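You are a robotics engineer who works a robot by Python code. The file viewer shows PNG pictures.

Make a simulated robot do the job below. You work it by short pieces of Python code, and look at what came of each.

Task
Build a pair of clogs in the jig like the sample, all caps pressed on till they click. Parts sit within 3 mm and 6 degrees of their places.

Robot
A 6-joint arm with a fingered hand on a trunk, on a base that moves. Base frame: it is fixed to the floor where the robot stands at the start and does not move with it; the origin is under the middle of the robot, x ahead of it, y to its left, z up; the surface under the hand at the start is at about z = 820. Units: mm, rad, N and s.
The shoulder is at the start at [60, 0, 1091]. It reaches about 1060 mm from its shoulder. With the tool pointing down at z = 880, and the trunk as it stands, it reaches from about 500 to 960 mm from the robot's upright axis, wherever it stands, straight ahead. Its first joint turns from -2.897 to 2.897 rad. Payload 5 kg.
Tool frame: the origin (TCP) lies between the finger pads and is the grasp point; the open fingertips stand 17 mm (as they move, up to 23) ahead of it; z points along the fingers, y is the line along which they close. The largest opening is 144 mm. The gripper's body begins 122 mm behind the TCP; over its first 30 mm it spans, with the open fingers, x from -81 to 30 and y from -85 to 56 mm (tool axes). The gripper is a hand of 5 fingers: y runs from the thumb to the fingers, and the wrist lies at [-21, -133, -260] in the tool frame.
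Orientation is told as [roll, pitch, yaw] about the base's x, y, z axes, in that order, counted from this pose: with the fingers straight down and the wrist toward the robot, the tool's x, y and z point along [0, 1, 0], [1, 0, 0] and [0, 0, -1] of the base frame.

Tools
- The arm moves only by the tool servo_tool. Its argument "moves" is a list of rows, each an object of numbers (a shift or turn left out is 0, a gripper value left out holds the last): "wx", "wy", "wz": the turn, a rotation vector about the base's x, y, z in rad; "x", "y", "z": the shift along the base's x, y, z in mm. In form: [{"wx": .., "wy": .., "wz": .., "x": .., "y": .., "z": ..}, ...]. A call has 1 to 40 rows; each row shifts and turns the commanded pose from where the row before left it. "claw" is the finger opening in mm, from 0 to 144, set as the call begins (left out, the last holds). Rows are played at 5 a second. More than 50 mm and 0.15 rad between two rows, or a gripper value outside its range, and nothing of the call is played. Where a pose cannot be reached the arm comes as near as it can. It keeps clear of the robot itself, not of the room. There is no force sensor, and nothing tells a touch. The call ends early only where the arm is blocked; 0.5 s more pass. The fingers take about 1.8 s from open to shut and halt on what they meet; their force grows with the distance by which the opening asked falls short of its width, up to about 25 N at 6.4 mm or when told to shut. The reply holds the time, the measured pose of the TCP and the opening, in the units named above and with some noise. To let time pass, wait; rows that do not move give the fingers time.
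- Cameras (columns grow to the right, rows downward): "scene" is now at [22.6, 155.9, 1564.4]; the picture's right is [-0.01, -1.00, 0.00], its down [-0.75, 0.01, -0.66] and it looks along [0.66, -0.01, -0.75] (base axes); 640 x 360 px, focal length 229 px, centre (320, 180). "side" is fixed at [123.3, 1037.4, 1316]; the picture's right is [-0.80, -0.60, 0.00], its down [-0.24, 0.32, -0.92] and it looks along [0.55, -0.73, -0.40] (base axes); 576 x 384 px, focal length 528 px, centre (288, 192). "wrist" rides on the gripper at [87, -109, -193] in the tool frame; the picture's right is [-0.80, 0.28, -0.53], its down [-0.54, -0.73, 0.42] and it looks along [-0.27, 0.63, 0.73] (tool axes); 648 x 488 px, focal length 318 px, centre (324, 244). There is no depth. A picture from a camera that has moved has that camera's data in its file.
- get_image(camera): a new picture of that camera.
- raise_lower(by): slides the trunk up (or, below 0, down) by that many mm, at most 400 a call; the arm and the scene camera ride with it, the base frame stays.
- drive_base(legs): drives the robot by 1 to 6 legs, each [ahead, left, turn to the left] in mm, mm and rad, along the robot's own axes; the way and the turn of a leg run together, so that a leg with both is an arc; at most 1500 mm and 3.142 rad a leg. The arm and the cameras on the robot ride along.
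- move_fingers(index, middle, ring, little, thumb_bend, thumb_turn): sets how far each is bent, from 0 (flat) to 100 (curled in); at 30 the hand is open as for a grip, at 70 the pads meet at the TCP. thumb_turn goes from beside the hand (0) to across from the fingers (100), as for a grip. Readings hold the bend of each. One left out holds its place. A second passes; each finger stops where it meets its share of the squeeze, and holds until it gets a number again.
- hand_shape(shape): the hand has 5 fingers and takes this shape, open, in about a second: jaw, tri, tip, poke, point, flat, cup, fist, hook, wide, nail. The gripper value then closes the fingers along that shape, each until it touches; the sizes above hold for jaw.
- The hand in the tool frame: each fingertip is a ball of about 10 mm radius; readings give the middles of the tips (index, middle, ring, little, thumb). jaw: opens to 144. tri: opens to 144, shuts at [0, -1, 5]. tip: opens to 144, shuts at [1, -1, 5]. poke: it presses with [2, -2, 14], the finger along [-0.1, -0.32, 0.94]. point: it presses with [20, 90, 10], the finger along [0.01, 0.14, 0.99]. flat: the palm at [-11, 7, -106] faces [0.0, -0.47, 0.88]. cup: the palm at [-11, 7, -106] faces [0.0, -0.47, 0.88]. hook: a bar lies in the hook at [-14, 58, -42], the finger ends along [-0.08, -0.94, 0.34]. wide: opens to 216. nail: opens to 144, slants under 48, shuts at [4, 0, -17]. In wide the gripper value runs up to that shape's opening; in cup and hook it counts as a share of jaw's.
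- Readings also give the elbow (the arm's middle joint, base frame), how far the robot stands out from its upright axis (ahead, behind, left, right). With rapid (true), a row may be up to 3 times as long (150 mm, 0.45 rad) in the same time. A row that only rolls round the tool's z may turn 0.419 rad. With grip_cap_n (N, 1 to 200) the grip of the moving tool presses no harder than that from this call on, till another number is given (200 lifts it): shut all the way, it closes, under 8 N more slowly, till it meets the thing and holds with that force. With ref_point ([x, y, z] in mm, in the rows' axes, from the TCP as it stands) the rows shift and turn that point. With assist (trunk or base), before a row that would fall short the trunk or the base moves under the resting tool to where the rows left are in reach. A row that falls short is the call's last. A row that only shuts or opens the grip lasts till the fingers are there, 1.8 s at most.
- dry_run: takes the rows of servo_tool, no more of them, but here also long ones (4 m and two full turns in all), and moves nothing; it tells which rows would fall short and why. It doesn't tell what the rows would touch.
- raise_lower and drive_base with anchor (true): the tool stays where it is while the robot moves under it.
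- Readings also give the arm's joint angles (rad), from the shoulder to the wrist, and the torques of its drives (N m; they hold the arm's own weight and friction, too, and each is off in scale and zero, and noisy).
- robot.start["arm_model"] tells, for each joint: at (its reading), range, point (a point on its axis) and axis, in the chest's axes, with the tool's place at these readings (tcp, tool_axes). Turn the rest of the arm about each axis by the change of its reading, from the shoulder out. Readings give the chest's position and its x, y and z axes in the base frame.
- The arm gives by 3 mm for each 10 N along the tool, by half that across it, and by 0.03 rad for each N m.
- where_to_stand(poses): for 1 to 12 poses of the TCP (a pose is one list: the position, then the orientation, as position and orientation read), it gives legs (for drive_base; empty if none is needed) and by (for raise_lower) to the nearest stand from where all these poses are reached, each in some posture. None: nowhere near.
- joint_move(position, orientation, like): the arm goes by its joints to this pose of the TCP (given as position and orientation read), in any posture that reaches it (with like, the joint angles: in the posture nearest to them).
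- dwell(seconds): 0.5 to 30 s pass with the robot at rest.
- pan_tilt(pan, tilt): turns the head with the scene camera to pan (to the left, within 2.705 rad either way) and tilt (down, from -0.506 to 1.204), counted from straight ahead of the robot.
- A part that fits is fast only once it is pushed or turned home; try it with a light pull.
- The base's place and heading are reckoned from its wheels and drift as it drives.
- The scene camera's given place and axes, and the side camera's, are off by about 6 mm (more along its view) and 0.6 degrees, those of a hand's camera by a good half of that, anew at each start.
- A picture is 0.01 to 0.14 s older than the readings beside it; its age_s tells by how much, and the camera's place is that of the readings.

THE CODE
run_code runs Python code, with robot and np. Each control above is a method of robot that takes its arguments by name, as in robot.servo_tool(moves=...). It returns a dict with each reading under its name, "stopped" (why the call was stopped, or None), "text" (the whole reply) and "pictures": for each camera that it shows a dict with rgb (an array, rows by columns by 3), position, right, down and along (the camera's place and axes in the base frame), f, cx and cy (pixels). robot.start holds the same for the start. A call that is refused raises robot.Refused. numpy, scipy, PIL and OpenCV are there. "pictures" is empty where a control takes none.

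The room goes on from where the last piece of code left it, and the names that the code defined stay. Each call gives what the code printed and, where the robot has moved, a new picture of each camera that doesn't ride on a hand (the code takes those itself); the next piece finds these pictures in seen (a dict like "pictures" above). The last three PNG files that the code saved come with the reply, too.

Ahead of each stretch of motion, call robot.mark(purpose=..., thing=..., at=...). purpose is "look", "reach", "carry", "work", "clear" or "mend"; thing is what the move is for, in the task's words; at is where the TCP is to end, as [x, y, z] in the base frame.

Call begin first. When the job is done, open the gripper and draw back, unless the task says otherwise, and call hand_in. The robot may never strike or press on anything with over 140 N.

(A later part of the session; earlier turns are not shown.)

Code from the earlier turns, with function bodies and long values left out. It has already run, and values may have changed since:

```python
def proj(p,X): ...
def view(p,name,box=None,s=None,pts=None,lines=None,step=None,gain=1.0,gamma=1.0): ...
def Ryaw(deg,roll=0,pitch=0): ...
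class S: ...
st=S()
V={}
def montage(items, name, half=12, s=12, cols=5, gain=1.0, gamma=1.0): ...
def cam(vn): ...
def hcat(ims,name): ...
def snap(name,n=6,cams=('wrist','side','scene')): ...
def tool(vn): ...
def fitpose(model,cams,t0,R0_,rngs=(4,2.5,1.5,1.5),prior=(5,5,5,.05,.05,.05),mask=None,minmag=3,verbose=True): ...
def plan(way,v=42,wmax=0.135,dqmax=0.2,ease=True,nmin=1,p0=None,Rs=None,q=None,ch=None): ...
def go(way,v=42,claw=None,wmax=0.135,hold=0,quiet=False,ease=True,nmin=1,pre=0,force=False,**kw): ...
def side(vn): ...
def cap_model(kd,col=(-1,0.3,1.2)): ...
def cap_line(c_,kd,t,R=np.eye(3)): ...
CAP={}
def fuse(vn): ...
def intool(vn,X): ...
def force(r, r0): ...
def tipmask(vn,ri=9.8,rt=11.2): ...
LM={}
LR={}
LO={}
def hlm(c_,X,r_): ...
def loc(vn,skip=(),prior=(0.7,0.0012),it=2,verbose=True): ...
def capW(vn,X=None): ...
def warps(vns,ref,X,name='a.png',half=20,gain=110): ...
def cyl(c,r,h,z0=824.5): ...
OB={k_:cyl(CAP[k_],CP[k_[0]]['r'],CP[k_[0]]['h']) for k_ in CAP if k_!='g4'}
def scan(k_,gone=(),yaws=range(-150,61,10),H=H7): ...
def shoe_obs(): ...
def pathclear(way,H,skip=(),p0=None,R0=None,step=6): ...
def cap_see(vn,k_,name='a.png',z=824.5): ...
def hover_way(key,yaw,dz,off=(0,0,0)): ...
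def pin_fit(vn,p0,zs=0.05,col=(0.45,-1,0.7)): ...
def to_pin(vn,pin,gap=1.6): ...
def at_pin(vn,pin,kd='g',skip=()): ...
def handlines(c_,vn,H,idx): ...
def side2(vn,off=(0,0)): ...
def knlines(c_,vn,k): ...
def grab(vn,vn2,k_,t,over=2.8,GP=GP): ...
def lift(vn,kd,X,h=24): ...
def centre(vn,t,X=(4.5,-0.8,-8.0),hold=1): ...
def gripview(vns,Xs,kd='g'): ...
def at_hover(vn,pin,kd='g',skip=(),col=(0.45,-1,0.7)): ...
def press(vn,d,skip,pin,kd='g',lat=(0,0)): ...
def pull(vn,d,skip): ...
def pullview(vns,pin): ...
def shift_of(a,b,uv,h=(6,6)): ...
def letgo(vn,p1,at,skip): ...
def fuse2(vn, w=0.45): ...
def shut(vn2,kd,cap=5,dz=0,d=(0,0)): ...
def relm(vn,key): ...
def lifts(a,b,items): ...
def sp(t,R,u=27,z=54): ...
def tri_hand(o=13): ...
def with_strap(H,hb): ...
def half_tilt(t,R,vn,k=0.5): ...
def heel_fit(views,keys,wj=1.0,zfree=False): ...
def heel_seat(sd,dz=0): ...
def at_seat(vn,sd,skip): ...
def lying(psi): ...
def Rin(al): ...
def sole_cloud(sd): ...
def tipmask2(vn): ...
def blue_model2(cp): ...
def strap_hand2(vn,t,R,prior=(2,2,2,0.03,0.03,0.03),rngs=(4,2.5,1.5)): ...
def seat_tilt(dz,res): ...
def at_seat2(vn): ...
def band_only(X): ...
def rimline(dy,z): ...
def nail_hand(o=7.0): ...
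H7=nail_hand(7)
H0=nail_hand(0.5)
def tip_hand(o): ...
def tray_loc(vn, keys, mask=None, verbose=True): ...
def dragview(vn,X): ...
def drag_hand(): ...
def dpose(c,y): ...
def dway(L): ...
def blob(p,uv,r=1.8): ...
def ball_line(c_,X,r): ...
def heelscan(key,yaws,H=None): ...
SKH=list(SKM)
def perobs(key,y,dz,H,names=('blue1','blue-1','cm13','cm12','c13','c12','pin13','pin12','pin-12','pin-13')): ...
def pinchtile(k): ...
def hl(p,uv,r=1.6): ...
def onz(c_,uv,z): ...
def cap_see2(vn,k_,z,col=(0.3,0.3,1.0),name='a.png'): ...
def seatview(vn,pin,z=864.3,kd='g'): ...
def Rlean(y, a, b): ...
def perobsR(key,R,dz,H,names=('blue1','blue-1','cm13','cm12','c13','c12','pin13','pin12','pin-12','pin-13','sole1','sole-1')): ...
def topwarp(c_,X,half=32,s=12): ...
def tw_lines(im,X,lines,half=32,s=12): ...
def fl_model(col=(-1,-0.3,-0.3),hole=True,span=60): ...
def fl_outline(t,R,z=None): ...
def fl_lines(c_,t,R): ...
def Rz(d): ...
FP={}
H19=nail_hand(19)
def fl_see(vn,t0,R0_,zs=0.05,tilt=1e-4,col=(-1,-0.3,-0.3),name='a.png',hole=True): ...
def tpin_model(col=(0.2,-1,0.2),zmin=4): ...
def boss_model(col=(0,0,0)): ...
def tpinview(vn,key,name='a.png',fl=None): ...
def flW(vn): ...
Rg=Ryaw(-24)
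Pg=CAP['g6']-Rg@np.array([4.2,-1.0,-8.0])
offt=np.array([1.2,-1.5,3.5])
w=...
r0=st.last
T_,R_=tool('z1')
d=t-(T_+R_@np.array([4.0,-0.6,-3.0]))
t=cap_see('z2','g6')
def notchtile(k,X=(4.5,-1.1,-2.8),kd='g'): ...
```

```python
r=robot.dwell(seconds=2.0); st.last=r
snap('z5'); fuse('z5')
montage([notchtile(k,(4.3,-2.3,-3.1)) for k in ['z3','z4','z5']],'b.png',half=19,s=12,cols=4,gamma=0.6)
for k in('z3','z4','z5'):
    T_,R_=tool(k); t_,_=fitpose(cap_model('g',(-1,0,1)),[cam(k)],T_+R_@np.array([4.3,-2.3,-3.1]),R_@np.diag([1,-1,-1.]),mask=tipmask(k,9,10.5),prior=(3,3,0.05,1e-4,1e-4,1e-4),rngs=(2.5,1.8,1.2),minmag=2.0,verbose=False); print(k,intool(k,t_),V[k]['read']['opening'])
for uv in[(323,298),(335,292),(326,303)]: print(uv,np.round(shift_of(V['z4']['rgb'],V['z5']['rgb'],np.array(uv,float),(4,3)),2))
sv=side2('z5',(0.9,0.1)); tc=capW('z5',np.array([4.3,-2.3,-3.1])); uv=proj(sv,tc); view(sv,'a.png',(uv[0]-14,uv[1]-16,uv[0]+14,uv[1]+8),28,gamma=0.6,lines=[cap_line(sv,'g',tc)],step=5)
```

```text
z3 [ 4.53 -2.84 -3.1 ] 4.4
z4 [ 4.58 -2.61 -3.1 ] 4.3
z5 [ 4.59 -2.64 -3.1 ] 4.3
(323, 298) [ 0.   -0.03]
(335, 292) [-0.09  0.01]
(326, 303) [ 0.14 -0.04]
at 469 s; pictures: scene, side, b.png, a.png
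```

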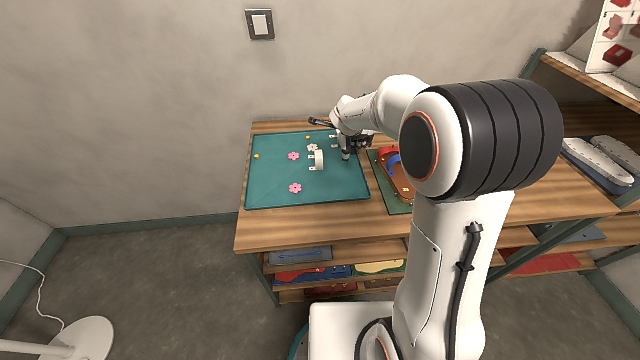

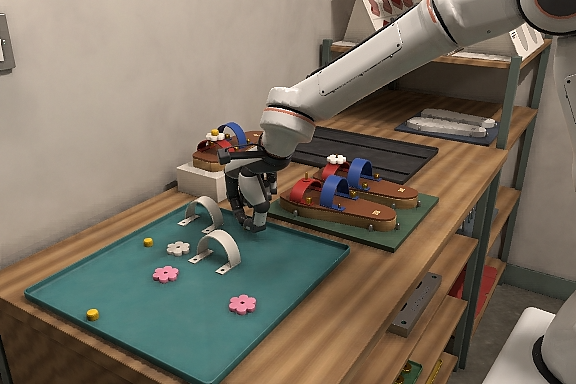

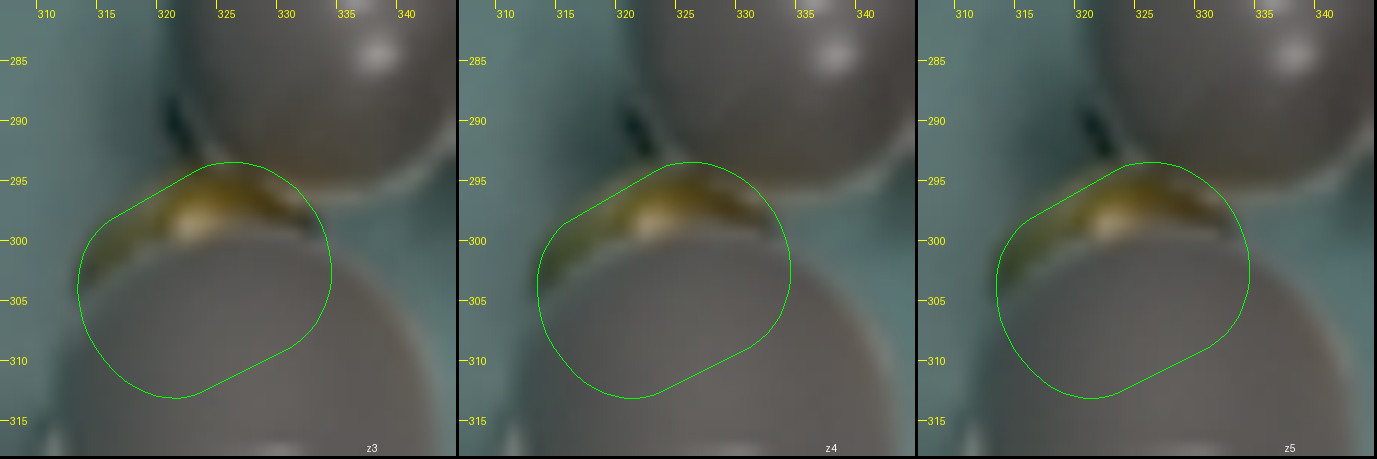

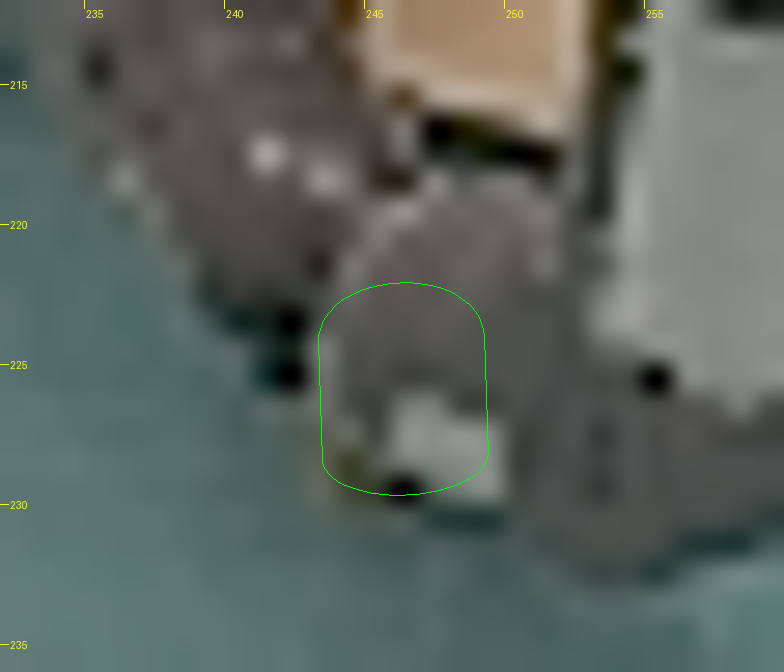

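```python
Xc=np.array([4.55,-2.55,-3.0]); OB.pop('g6',None)
key=('p',1,2); Ph,Rh=hover_way(key,-93,22)
w=[(st.p+[-2,-1,20],None),(st.p+[-8,-4,48],Ryaw(-27)),(st.p+[-45,-20,78],Ryaw(-46)),(np.r_[Ph[:2]+[4,40],912],Ryaw(-90)),(np.r_[Ph[:2]+[-1,8],908],Rh),(Ph+[1.2,-1.8,3.5],Rh)]
print(pathclear(w,H0),plan(w,[8,14,20,24,16,9],wmax=0.1)[3])
go(w,v=[8,14,20,24,16,9],wmax=0.1,hold=1)
pin=LM[key].copy(); SK=SKH+[key,('j',1,'ho'),('j',1,'toe')]
pf=at_hover('z6',pin,skip=SK,col=(-1,-0.4,0.7))
montage([notchtile(k,Xc) for k in ['z5','z6']],'b.png',half=19,s=12,cols=4,gamma=0.6)
for k_ in LO['z6']: print(k_,np.round(LO['z6'][k_]-proj(cam('z6'),hlm(cam('z6'),LM[k_],LR[k_])),2))
```

```text
[(np.float64(15.8), 'rim'), (np.float64(30.5), 'w1'), (np.float64(53.0), 'w1'), (np.float64(23.4), 'blue1'), (np.float64(11.9), 'blue1'), (np.float64(2.5), 'blue1')] {'n': 21, 'err': np.float64(0.0), 'q6': np.float64(0.6), 'marg': np.float64(0.68), 'q': array([-0.1 ,  0.15,  1.89, -1.12,  1.53,  1.53])}
t 474.2 pos [604.8, 209.9, 892.0] rpy [ -0.23  -0.11 -93.22] err [-0.8  2.9 -3.4] open 3.7 stopped None
loc z6 3 [ 0.68 -0.32  0.82 -0.04 -0.03  0.02] rms 0.2 []
fit [608.64 211.28 894.95] rpy [0. 0. 0.] n 0 med px nan sd [1.5  1.5  0.03 0.   0.   0.  ]
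cap in tool [ 4.55 -2.55 -3.  ] open 3.7
fit [608.76 210.78 862.92] rpy [ 0.  0. -0.] n 22 med px 0.18 sd [0.12 0.12 0.02 0.   0.   0.  ]
pin fit - map [-0.35 -0.29  0.  ] cap-pin [-0.47  0.21 22.03]
('j', 1, 'fo') [0.06 0.06]
('j', -1, 'toe') [0.18 0.34]
('j', -1, 'fi') [-0.26 -0.14]
at 474 s; pictures: scene, side, a.png, b.png
```

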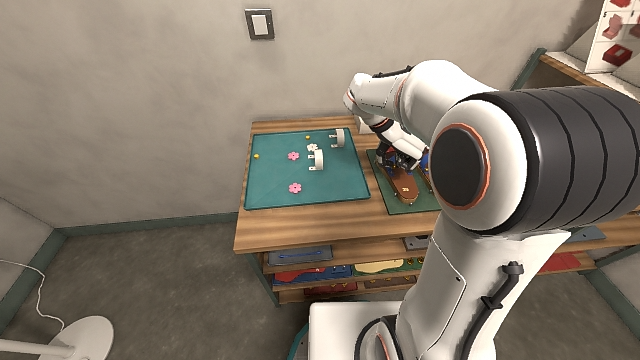

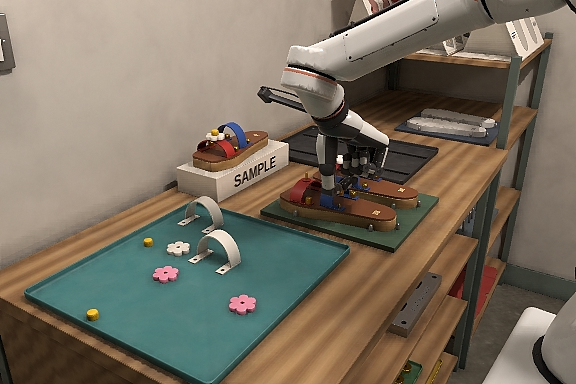

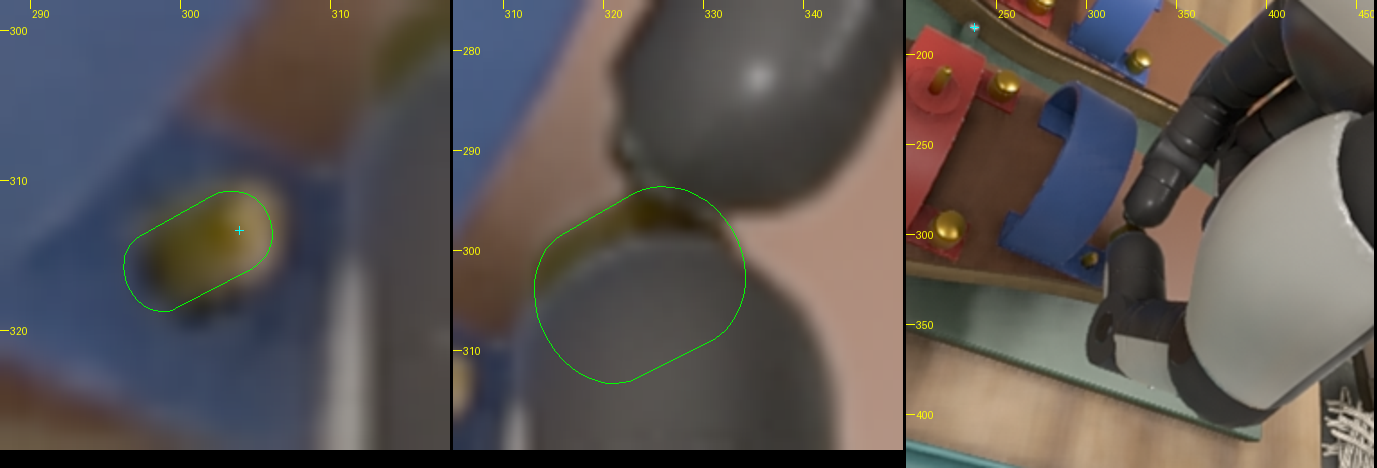

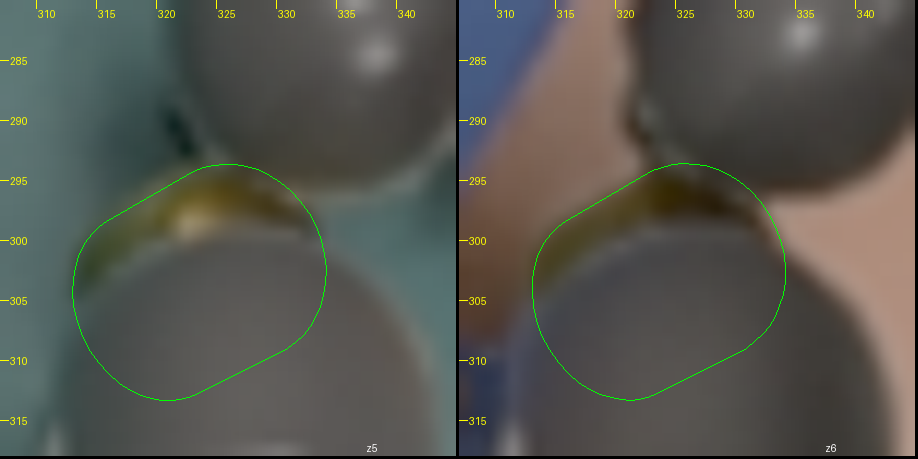

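```python
Xc=np.array([4.55,-2.5,-2.6]); LM[key]=LM[key]+[-0.3,-0.25,0]; pin=LM[key].copy(); r0=st.last
d=pin+[0,0,2+1.8]-capW('z6'); print(d); d[:2]*=0.8
go([(st.p+[d[0],d[1],d[2]*0.5],None),(st.p+d,None)],v=6,hold=0)
snap('z7',n=4); loc('z7',skip=SK); tc=capW('z7'); print('cap-pin',tc-pin-[0,0,2],V['z7']['read']['opening'],list(LO['z7']))
c_=cam('z7'); T_,R_=tool('z7')
a=view(c_,None,(298,278,348,323),13,gamma=0.55,lines=[cap_line(c_,'g',tc),cap_line(c_,'pin',pin-[0,0,8])])
hcat([a],'a.png'); warps(['z6','z7'],'z6',np.r_[pin[:2]+[22,3],864.],'b.png',half=30)
```

```text
[  0.18  -0.41 -19.83]
t 475.4 pos [604.1, 208.2, 872.5] rpy [ -0.23  -0.11 -93.22] err [-1.7  1.6 -3.1] open 2.7 stopped None
loc z7 3 [ 0.36 -0.56  0.56 -0.04 -0.02  0.03] rms 0.15 []
cap-pin [-0.22 -0.02  1.72] 2.7 [('j', 1, 'fo'), ('j', -1, 'toe'), ('j', -1, 'fi')]
at 475 s; pictures: scene, side, a.png, b.png
```

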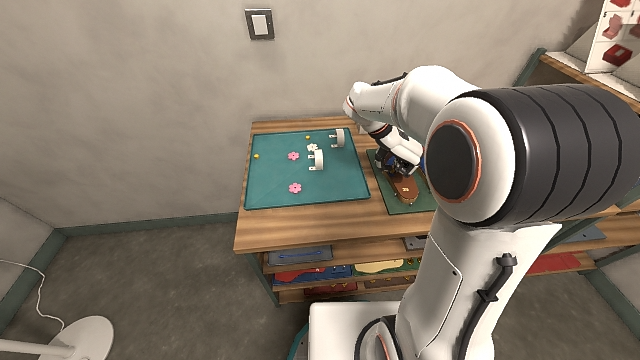

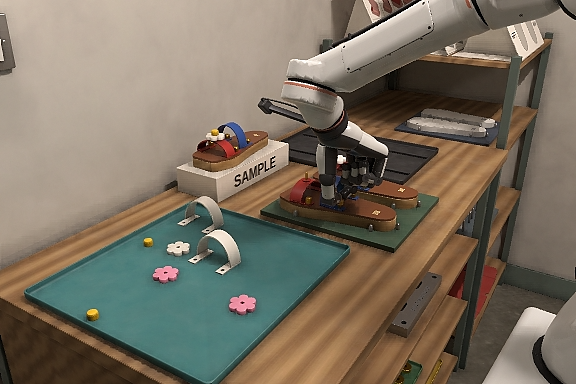

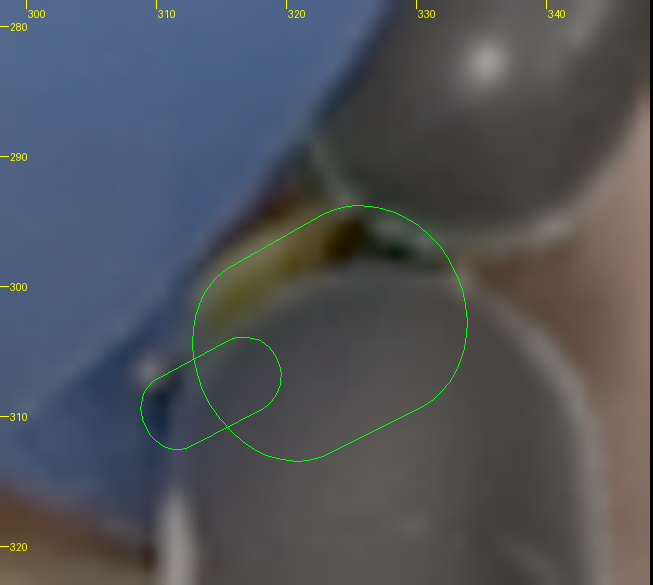

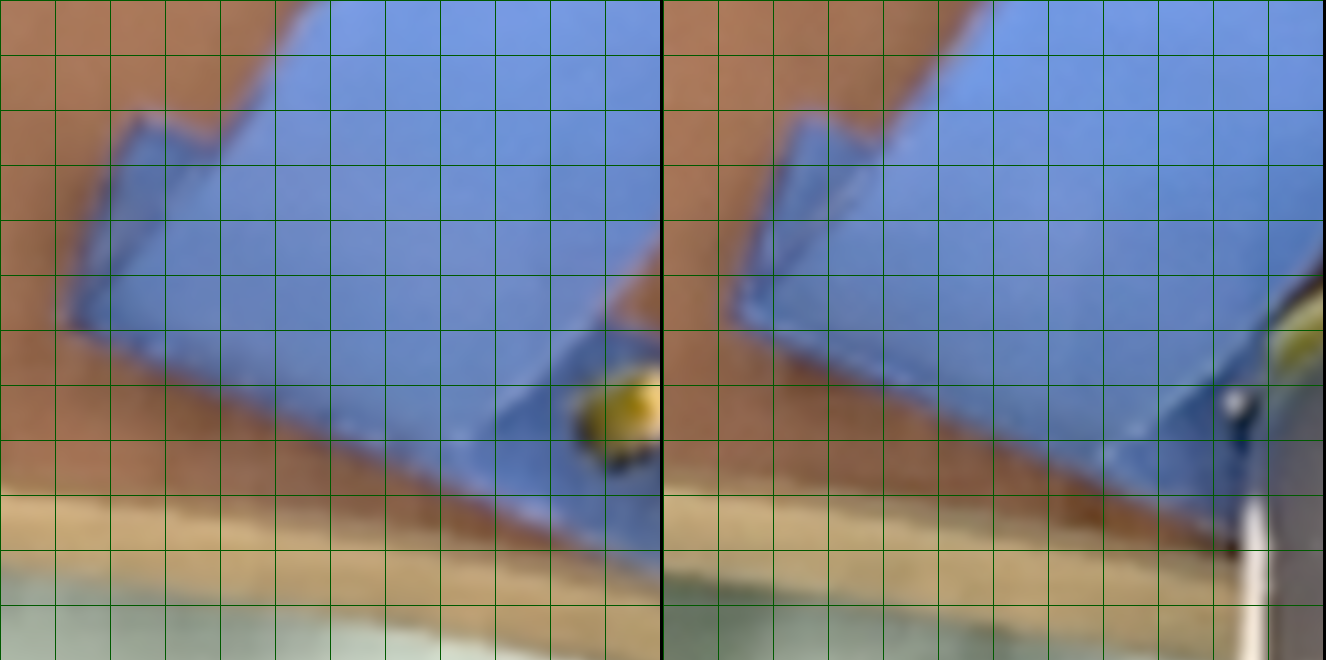

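```python
robot.mark(purpose='work',thing='gold cap',at=[605,208,861])
p1=st.p+[0.1,0,-2.0]
r=go([(p1,None),(p1+[0,0,-5.5],None)],v=[2.0,1.9],ease=False,hold=1)
snap('z8'); loc('z8',skip=SK); tc=capW('z8'); print('cap-pin',tc-pin-[0,0,2],'force',force(V['z8']['read'],r0),'open',V['z8']['read']['opening'],'off',tool('z8')[0][2]-st.p[2],tool('z7')[0][2]-st.p[2]-7.5)
montage([notchtile(k,Xc) for k in ['z6','z7','z8']],'b.png',half=19,s=12,cols=4,gamma=0.6)
```

```text
t 476.6 pos [605.6, 207.4, 865.7] rpy [ -0.23  -0.11 -93.22] err [-0.3  0.8 -2.4] open 2.7 stopped None
loc z8 4 [-0.43  0.08  0.31 -0.02  0.   -0.03] rms 0.64 [(('j', 1, 'fi'), [1.2, 1.2])]
cap-pin [ 0.33  0.11 -5.25] force (array([1.32, 0.28, 0.31]), 1.0674971283622068) open 2.7 off -2.9961475821445447 -3.5166990435589014
at 477 s; pictures: scene, side, b.png
```

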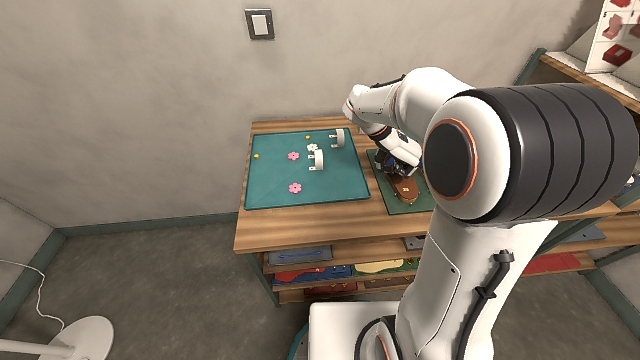

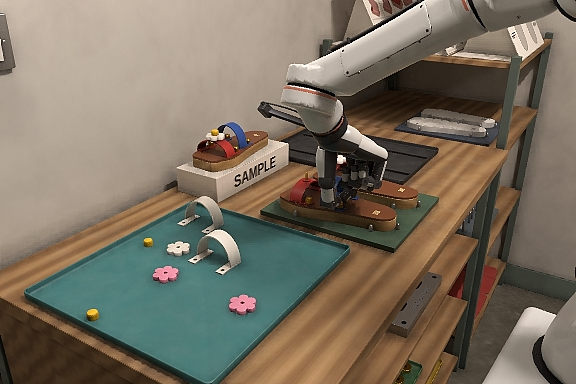

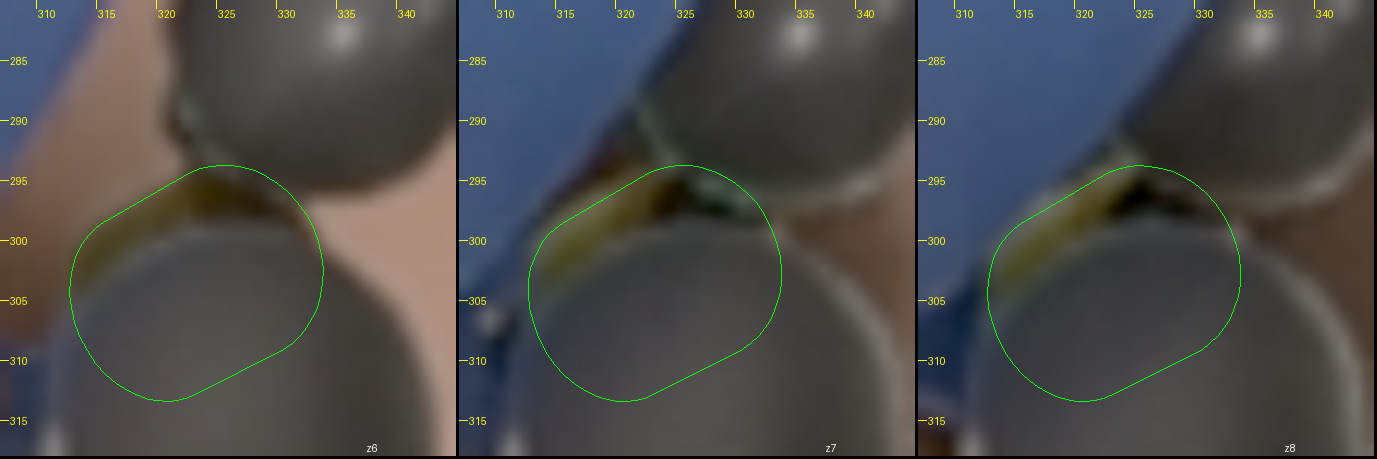

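```python
off=-3.3
df=press('z9',11.5,SK,pin); print(V['z9']['read']['opening'])
pull('z10',df-off+4.0,SK)
montage([notchtile(k,Xc) for k in ['z8','z9','z10']],'c.png',half=19,s=12,cols=4,gamma=0.6)
pullview(['z8','z9','z10'],pin)
for uv in [(360,214),(395,218),(310,205),(320,192),(377,213)]:
    print(uv,np.round(shift_of(side('z9')['rgb'],side('z10')['rgb'],np.array(uv,float),(4,4)),2))
```

```text
t 478.2 pos [605.4, 206.9, 862.1] rpy [  0.17   0.   -93.28] err [-0.5  0.3  5.5] open 5.4 stopped None
loc z9 3 [-0.13  0.21  0.31 -0.01 -0.    0.08] rms 0.27 []
press force (array([ 1.18,  2.39, 17.89]), 18.55457237430874) tool [604.21 208.13 861.85] deflection 5.26301934601463 cap z 864.4644228561364
5.4
t 479.5 pos [606.2, 208.3, 865.3] rpy [ -0.34  -0.17 -93.22] err [ 0.3  1.7 -3.9] open 2.2 stopped None
loc z10 3 [-0.62 -0.26  0.04 -0.01  0.01 -0.03] rms 0.1 []
pull force (array([ 1.19,  0.69, -3.15]), -2.4714082278805085) tool [604.03 208.67 864.03] open 2.2
(360, 214) [-0.71 -0.29]
(395, 218) [ 0.25 -0.13]
(310, 205) [ 0.46 -0.19]
(320, 192) [ 0.28 -1.02]
(377, 213) [ 0.17 -0.12]
at 480 s; pictures: scene, side, c.png, a.png, b.png
```

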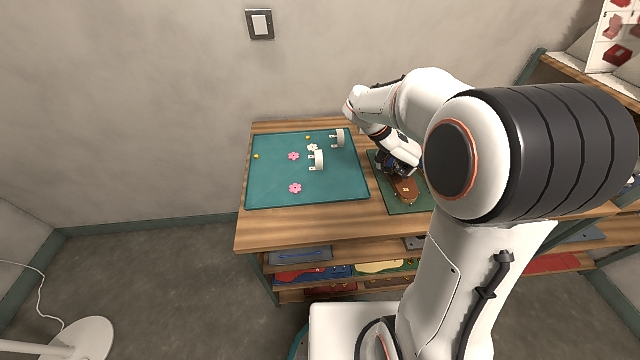

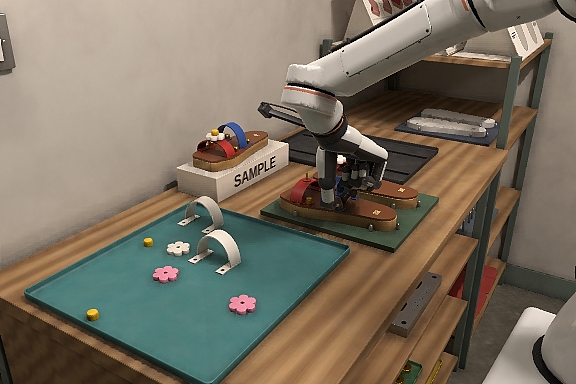

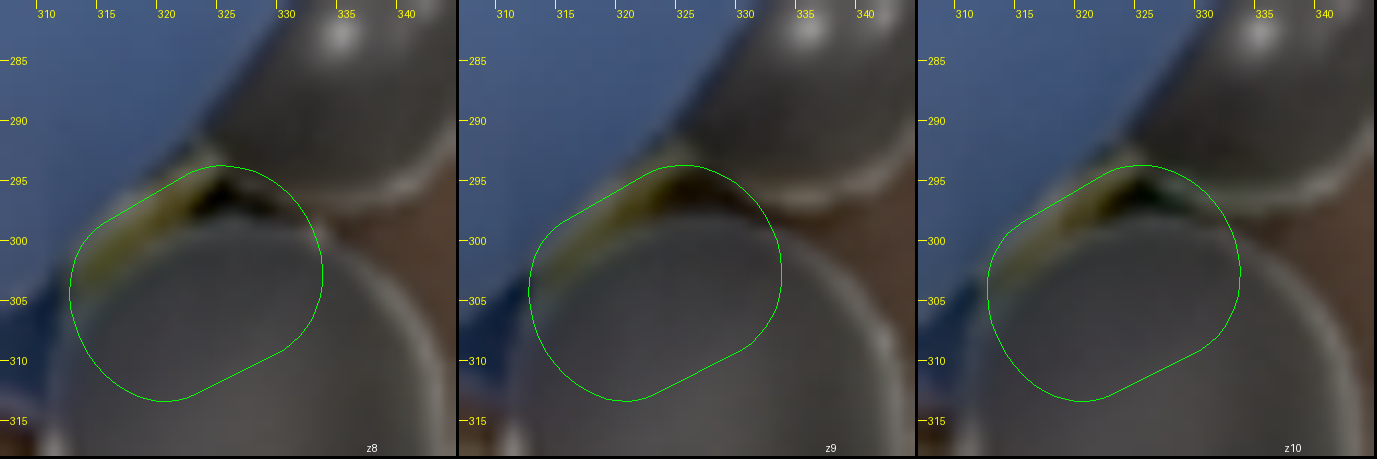

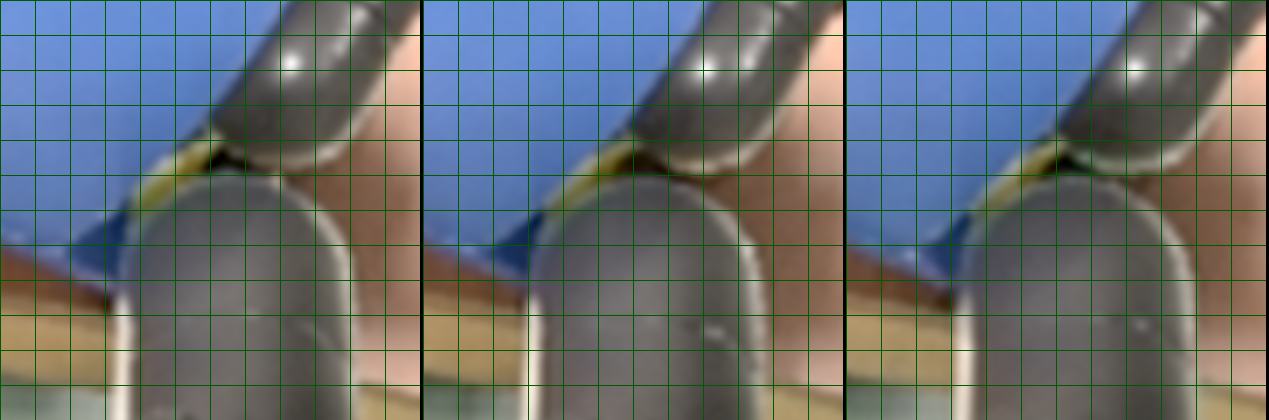

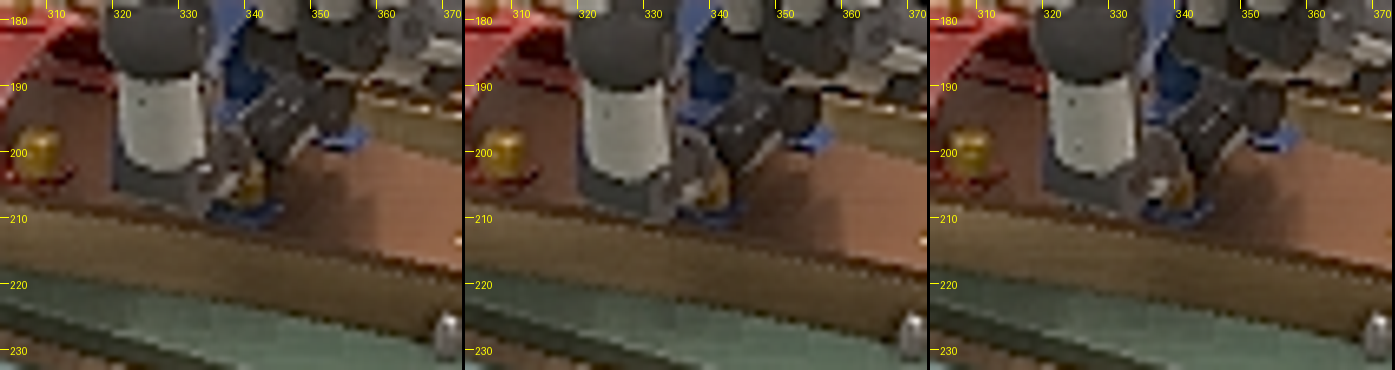

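```python
letgo('z11',st.p-[0,0,1.5],[600,215,915],SK)
w=[(st.p+[-1.5,1,26],None),(st.p+[-3,10,52],None)]
print(pathclear(w,H7,skip=('pin12',),p0=st.p+[-1.5,1.5,-3.5]))
go(w,v=[12,20])
snap('z12',n=10); loc('z12',skip=SK); seatview('z12',pin)
OB['c12']=cyl(pin,5.85,11.8,864.3); SKH.append(('p',1,2))
scan('fw1',(),range(-56,-36,2),H=H19)
scan('y1',(),range(-100,30,10),H=nail_hand(9)); scan('y1',('fw1',),range(-100,30,10),H=nail_hand(9)); scan('y2',(),range(-120,30,10),H=nail_hand(9))
```

```text
t 480.0 pos [606.2, 208.4, 865.3] rpy [ -0.34  -0.11 -93.22] err [ 0.3  1.8 -2.4] open 2.4 stopped None
22.8 481.7
loc z11 4 [-0.33  0.3   0.07 -0.01  0.   -0.04] rms 0.23 []
[(np.float64(4.7), 'blue1'), (np.float64(4.7), 'blue1')]
t 483.2 pos [602.4, 218.1, 916.6] rpy [ -0.23  -0.11 -93.22] err [-0.5  1.5 -3.1] open 22.8 stopped None
loc z12 3 [ 0.54  0.38  0.32 -0.01 -0.03 -0.02] rms 0.23 []
fw1  -56:3w2(m1.2,q6 1.3) -54:4fp1(m1.2,q6 1.3) -52:4fp1(m1.2,q6 1.3) -50:4fp1(m1.2,q6 1.2) -48:5fp1(m1.1,q6 1.2) -46:5fp1(m1.1,q6 1.2) -44:6fp1(m1.1,q6 1.1) -42:6fp1(m1.1,q6 1.1) -40:7w2(m1.1,q6 1.1) -38:6w2(m1.1,q6 1.0)
y1  -80:26fw1(m0.4,q6 2.1) -70:26fw1(m0.7,q6 1.8) -60:27fw1(m0.9,q6 1.6) -50:26fw1(m1.0,q6 1.3) -40:20fw1(m1.2,q6 1.2) -30:13fw1(m1.2,q6 1.0) -20:7fw1(m1.2,q6 0.8) -10:3fw1(m1.2,q6 0.7) 0:1fw1(m1.2,q6 0.6)
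y1  -80:30w1(m0.4,q6 2.1) -70:32w1(m0.7,q6 1.8) -60:36w1(m0.9,q6 1.6) -50:31w1(m1.0,q6 1.3) -40:29w1(m1.2,q6 1.2) -30:32w1(m1.2,q6 1.0) -20:37fp1(m1.2,q6 0.8) -10:41fp1(m1.2,q6 0.7) 0:42w2(m1.2,q6 0.6) 10:42w2(m1.2,q6 0.5) 20:44w2(m1.2,q6 0.6)
y2  -70:58fp1(m0.5,q6 2.1) -60:63fp1(m0.8,q6 1.9) -50:61fp1(m0.9,q6 1.6) -40:58fp1(m1.1,q6 1.4) -30:59fp1(m1.2,q6 1.2) -20:63fp1(m1.2,q6 1.1) -10:67fp1(m1.2,q6 0.9) 0:68fp1(m1.1,q6 0.7) 10:70fp1(m1.1,q6 0.6) 20:75fp1(m1.1,q6 0.5)
at 483 s; pictures: scene, side, a.png
```

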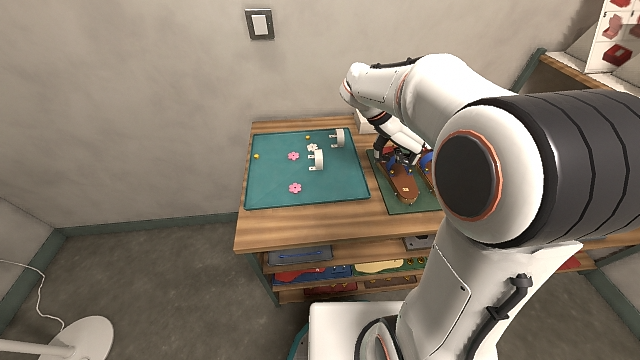

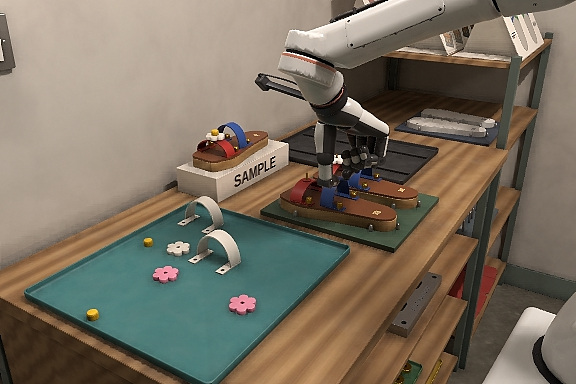

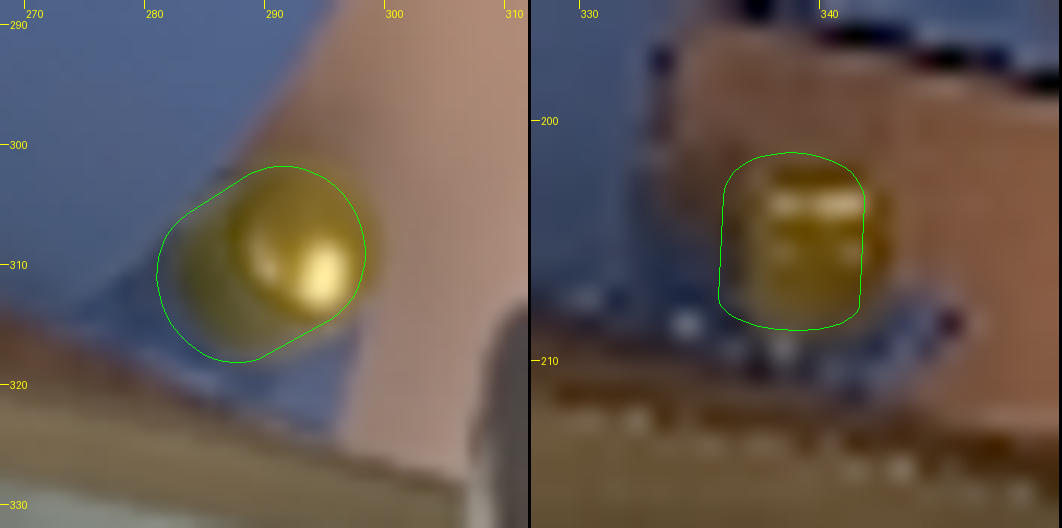

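```python
GF=np.array([3.0,-0.6,-4.0])
Rg=Ryaw(-40.5); Pg=CAP['fw1']-Rg@GF; print(Pg)
offt=np.array([0.5,-1.5,3.3])
w=[(st.p+[14,45,8],Ryaw(-85)),(np.r_[Pg[:2]+[-25,-30],912],Ryaw(-44)),(np.r_[Pg[:2],885]+offt,Rg),(Pg+offt+[0,0,20],Rg)]
print(pathclear(w,H19),plan(w,[28,42,24,12])[3])
robot.mark(purpose='reach',thing='white flower',at=list(map(float,Pg)))
go(w,v=[28,42,24,12],hold=1,claw=46,grip_cap_n=25)
snap('aa1'); fuse2('aa1',0.1); print(V['aa1']['read']['fingertips'])
t,R=fl_see('aa1',CAP['fw1'],FP['fw1'][1])
```

```text
[786.96 474.22 820.5 ]
[(np.float64(17.9), 'blue1'), (np.float64(34.6), 'blue1'), (np.float64(45.6), 'w2'), (np.float64(20.8), 'fw1')] {'n': 14, 'err': np.float64(0.0), 'q6': np.float64(1.12), 'marg': np.float64(0.7), 'q': array([-0.42,  0.55,  1.46, -1.03,  1.12,  1.2 ])}
t 486.9 pos [786.6, 474.8, 840.7] rpy [ -0.46  -0.17 -40.68] err [-0.9  2.1 -3.1] open 43.7 stopped None
[[1.7, 34.0, -16.1], [-13.0, -4.9, -66.5], [-35.8, -10.4, -78.6], [-52.5, -11.1, -88.5], [1.6, -34.1, -18.0]]
fit [787.72 477.14 824.5 ] rpy [ 0.    0.   12.45] n 42 med px 0.19 sd [0.11 0.11 0.03 0.   0.   0.6 ]
flower in tool [ 4.01 -0.91 16.09] valley - hand yaw 23.08751777861741 tool [785.89 473.62 840.63] cmd [787.46 472.72 843.8 ]
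at 487 s; pictures: scene, side, a.png
```

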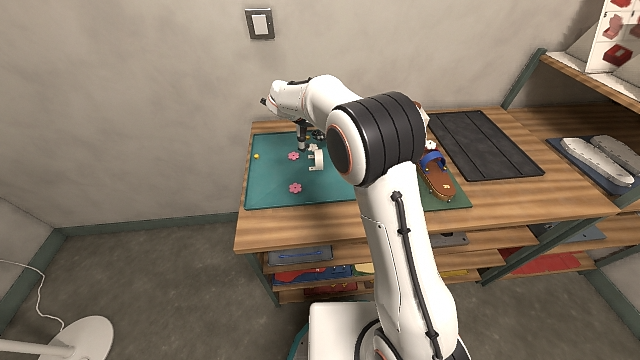

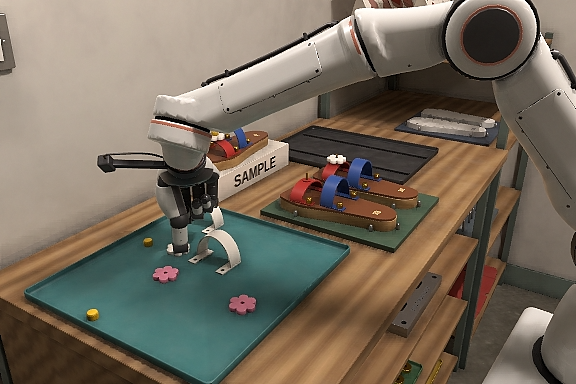

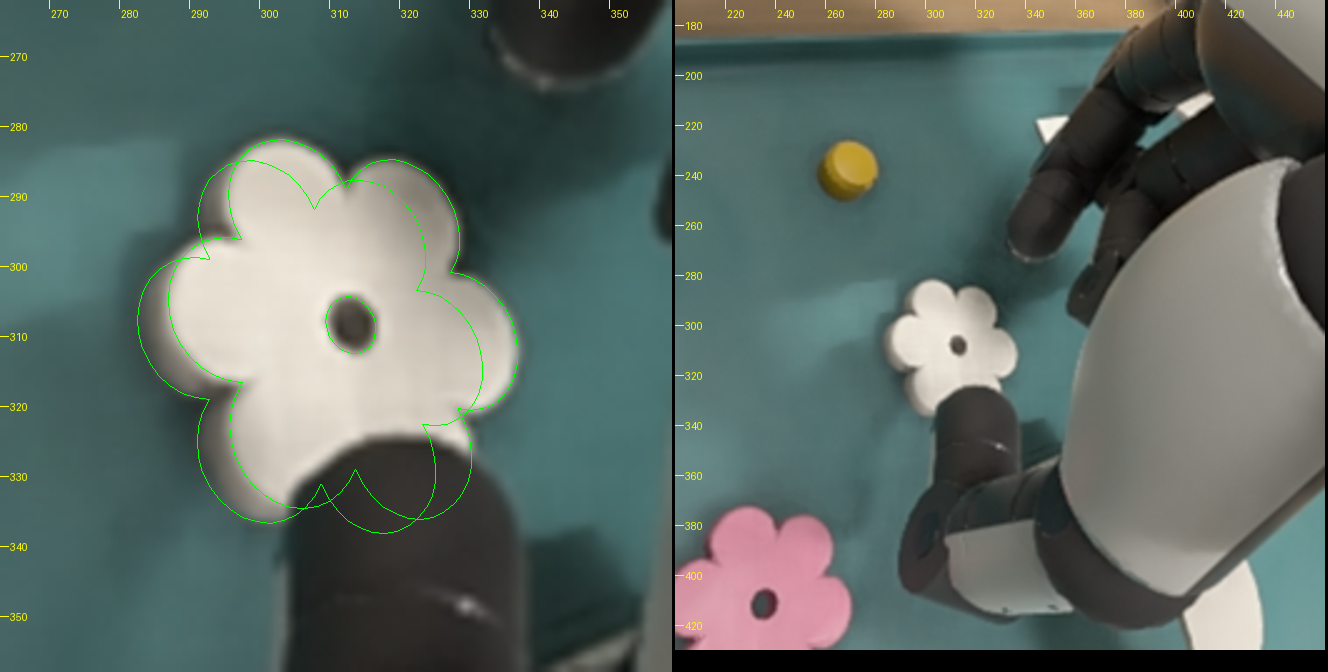

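```python
r0=st.last; T_,R_=tool('aa1'); d=t-(T_+R_@np.array([2.6,0.0,-4.2])); print(d)
go([(st.p+[d[0],d[1],-7],None),(st.p+d+[0,0,3],None),(st.p+d,None)],v=[8,8,3],ease=False,hold=1)
snap('aa2'); fuse('aa2'); print(V['aa2']['read']['fingertips'], force(V['aa2']['read'],r0))
t,R=fl_see('aa2',t,R)
```

```text
[  0.11   1.51 -20.31]
t 488.1 pos [786.4, 474.4, 821.5] rpy [ -0.46  -0.17 -40.68] err [-1.2  0.2 -2. ] open 43.7 stopped None
[[1.7, 34.0, -16.1], [-13.0, -4.9, -66.5], [-35.8, -10.4, -78.6], [-52.5, -11.1, -88.5], [1.6, -34.1, -18.0]] (array([0.7 , 0.44, 0.11]), 0.4659522001512931)
fit [786.9  477.08 824.5 ] rpy [ 0.    0.   12.91] n 34 med px 0.15 sd [0.1  0.12 0.03 0.   0.   0.55]
flower in tool [ 2.3  -0.67 -4.95] valley - hand yaw 23.531045079167313 tool [785.88 474.87 819.56] cmd [787.57 474.23 823.49]
at 488 s; pictures: scene, side, a.png
```

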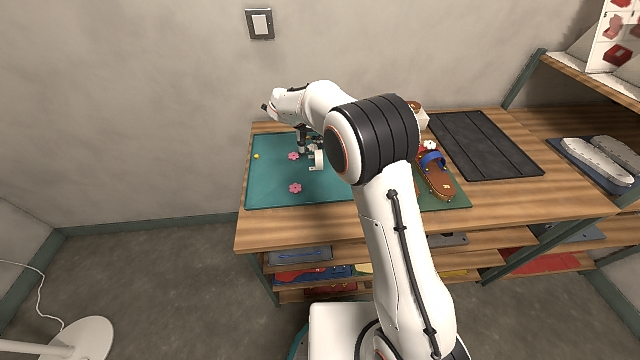

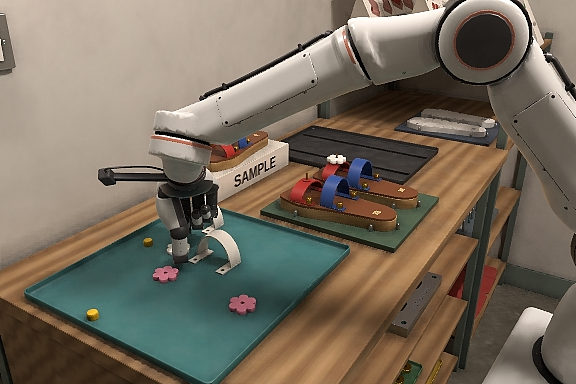

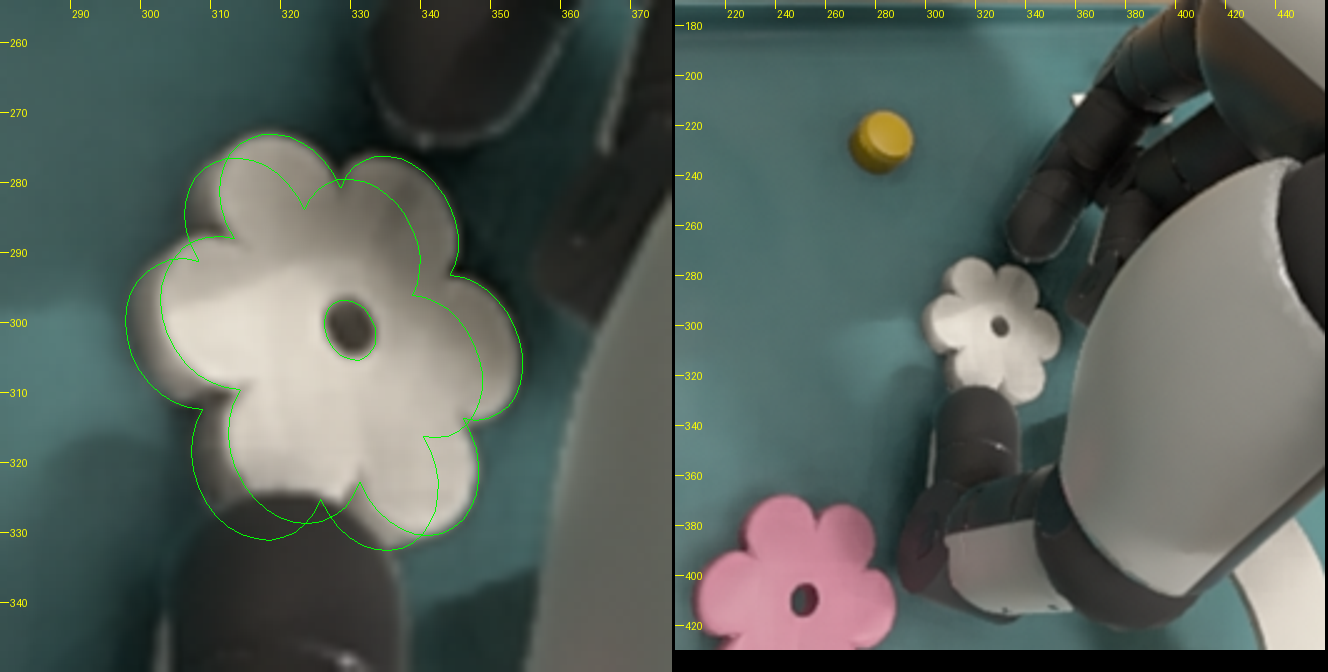

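```python
r=go([(st.p+[0,0,0.01],None)],claw=0,grip_cap_n=5,hold=4)
snap('aa3'); fuse('aa3'); print(V['aa3']['read']['fingertips'],force(V['aa3']['read'],r0))
t3,R3=fl_see('aa3',t,R,name='b.png')
robot.mark(purpose='carry',thing='white flower',at=[697,192,893])
r=go([(st.p+[0,0,6],None)],v=0.75,ease=False); snap('aa4'); fuse('aa4'); print(V['aa4']['read']['fingertips'])
t4,R4=fl_see('aa4',t3+[0,0,3.5],R3,zs=2,tilt=0.1)
hcat([view(cam(v_),None,(290,255,365,340),6,gamma=0.9) for v_ in('aa2','aa3','aa4')],'c.png')
```

```text
t 489.8 pos [788.4, 475.1, 821.5] rpy [ -0.46  -0.17 -40.68] err [ 0.8  0.9 -2. ] open 34.2 stopped None
[[2.8, 26.6, -16.2], [-12.1, -5.5, -79.7], [-35.5, -7.6, -90.6], [-52.3, -9.0, -97.1], [1.7, -29.4, -17.7]] (array([ 0.11, -0.07,  2.57]), 2.59995248782943)
fit [788.85 476.35 824.5 ] rpy [ 0.    0.   11.16] n 26 med px 0.12 sd [0.11 0.15 0.03 0.   0.   0.86]
flower in tool [ 2.46 -0.27 -3.83] valley - hand yaw 21.771235918860867 tool [787.44 474.29 820.68] cmd [787.57 474.23 823.5 ]
t 491.7 pos [787.4, 475.0, 826.7] rpy [ -0.46  -0.06 -40.57] err [-0.2  0.8 -2.8] open 34.0 stopped None
[[2.8, 26.6, -16.2], [-11.6, -3.6, -80.4], [-34.7, -7.9, -89.5], [-52.4, -9.5, -97.7], [3.5, -29.0, -17.7]]
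fit [788.56 474.47 826.68] rpy [-0.4   1.08 10.21] n 35 med px 0.12 sd [0.2  0.61 0.76 0.76 1.08 0.74]
flower in tool [ 2.    1.33 -0.78] valley - hand yaw 20.83074196727371 tool [786.24 473.81 825.91] cmd [787.57 474.23 829.5 ]
at 492 s; pictures: scene, side, b.png, a.png, c.png
```

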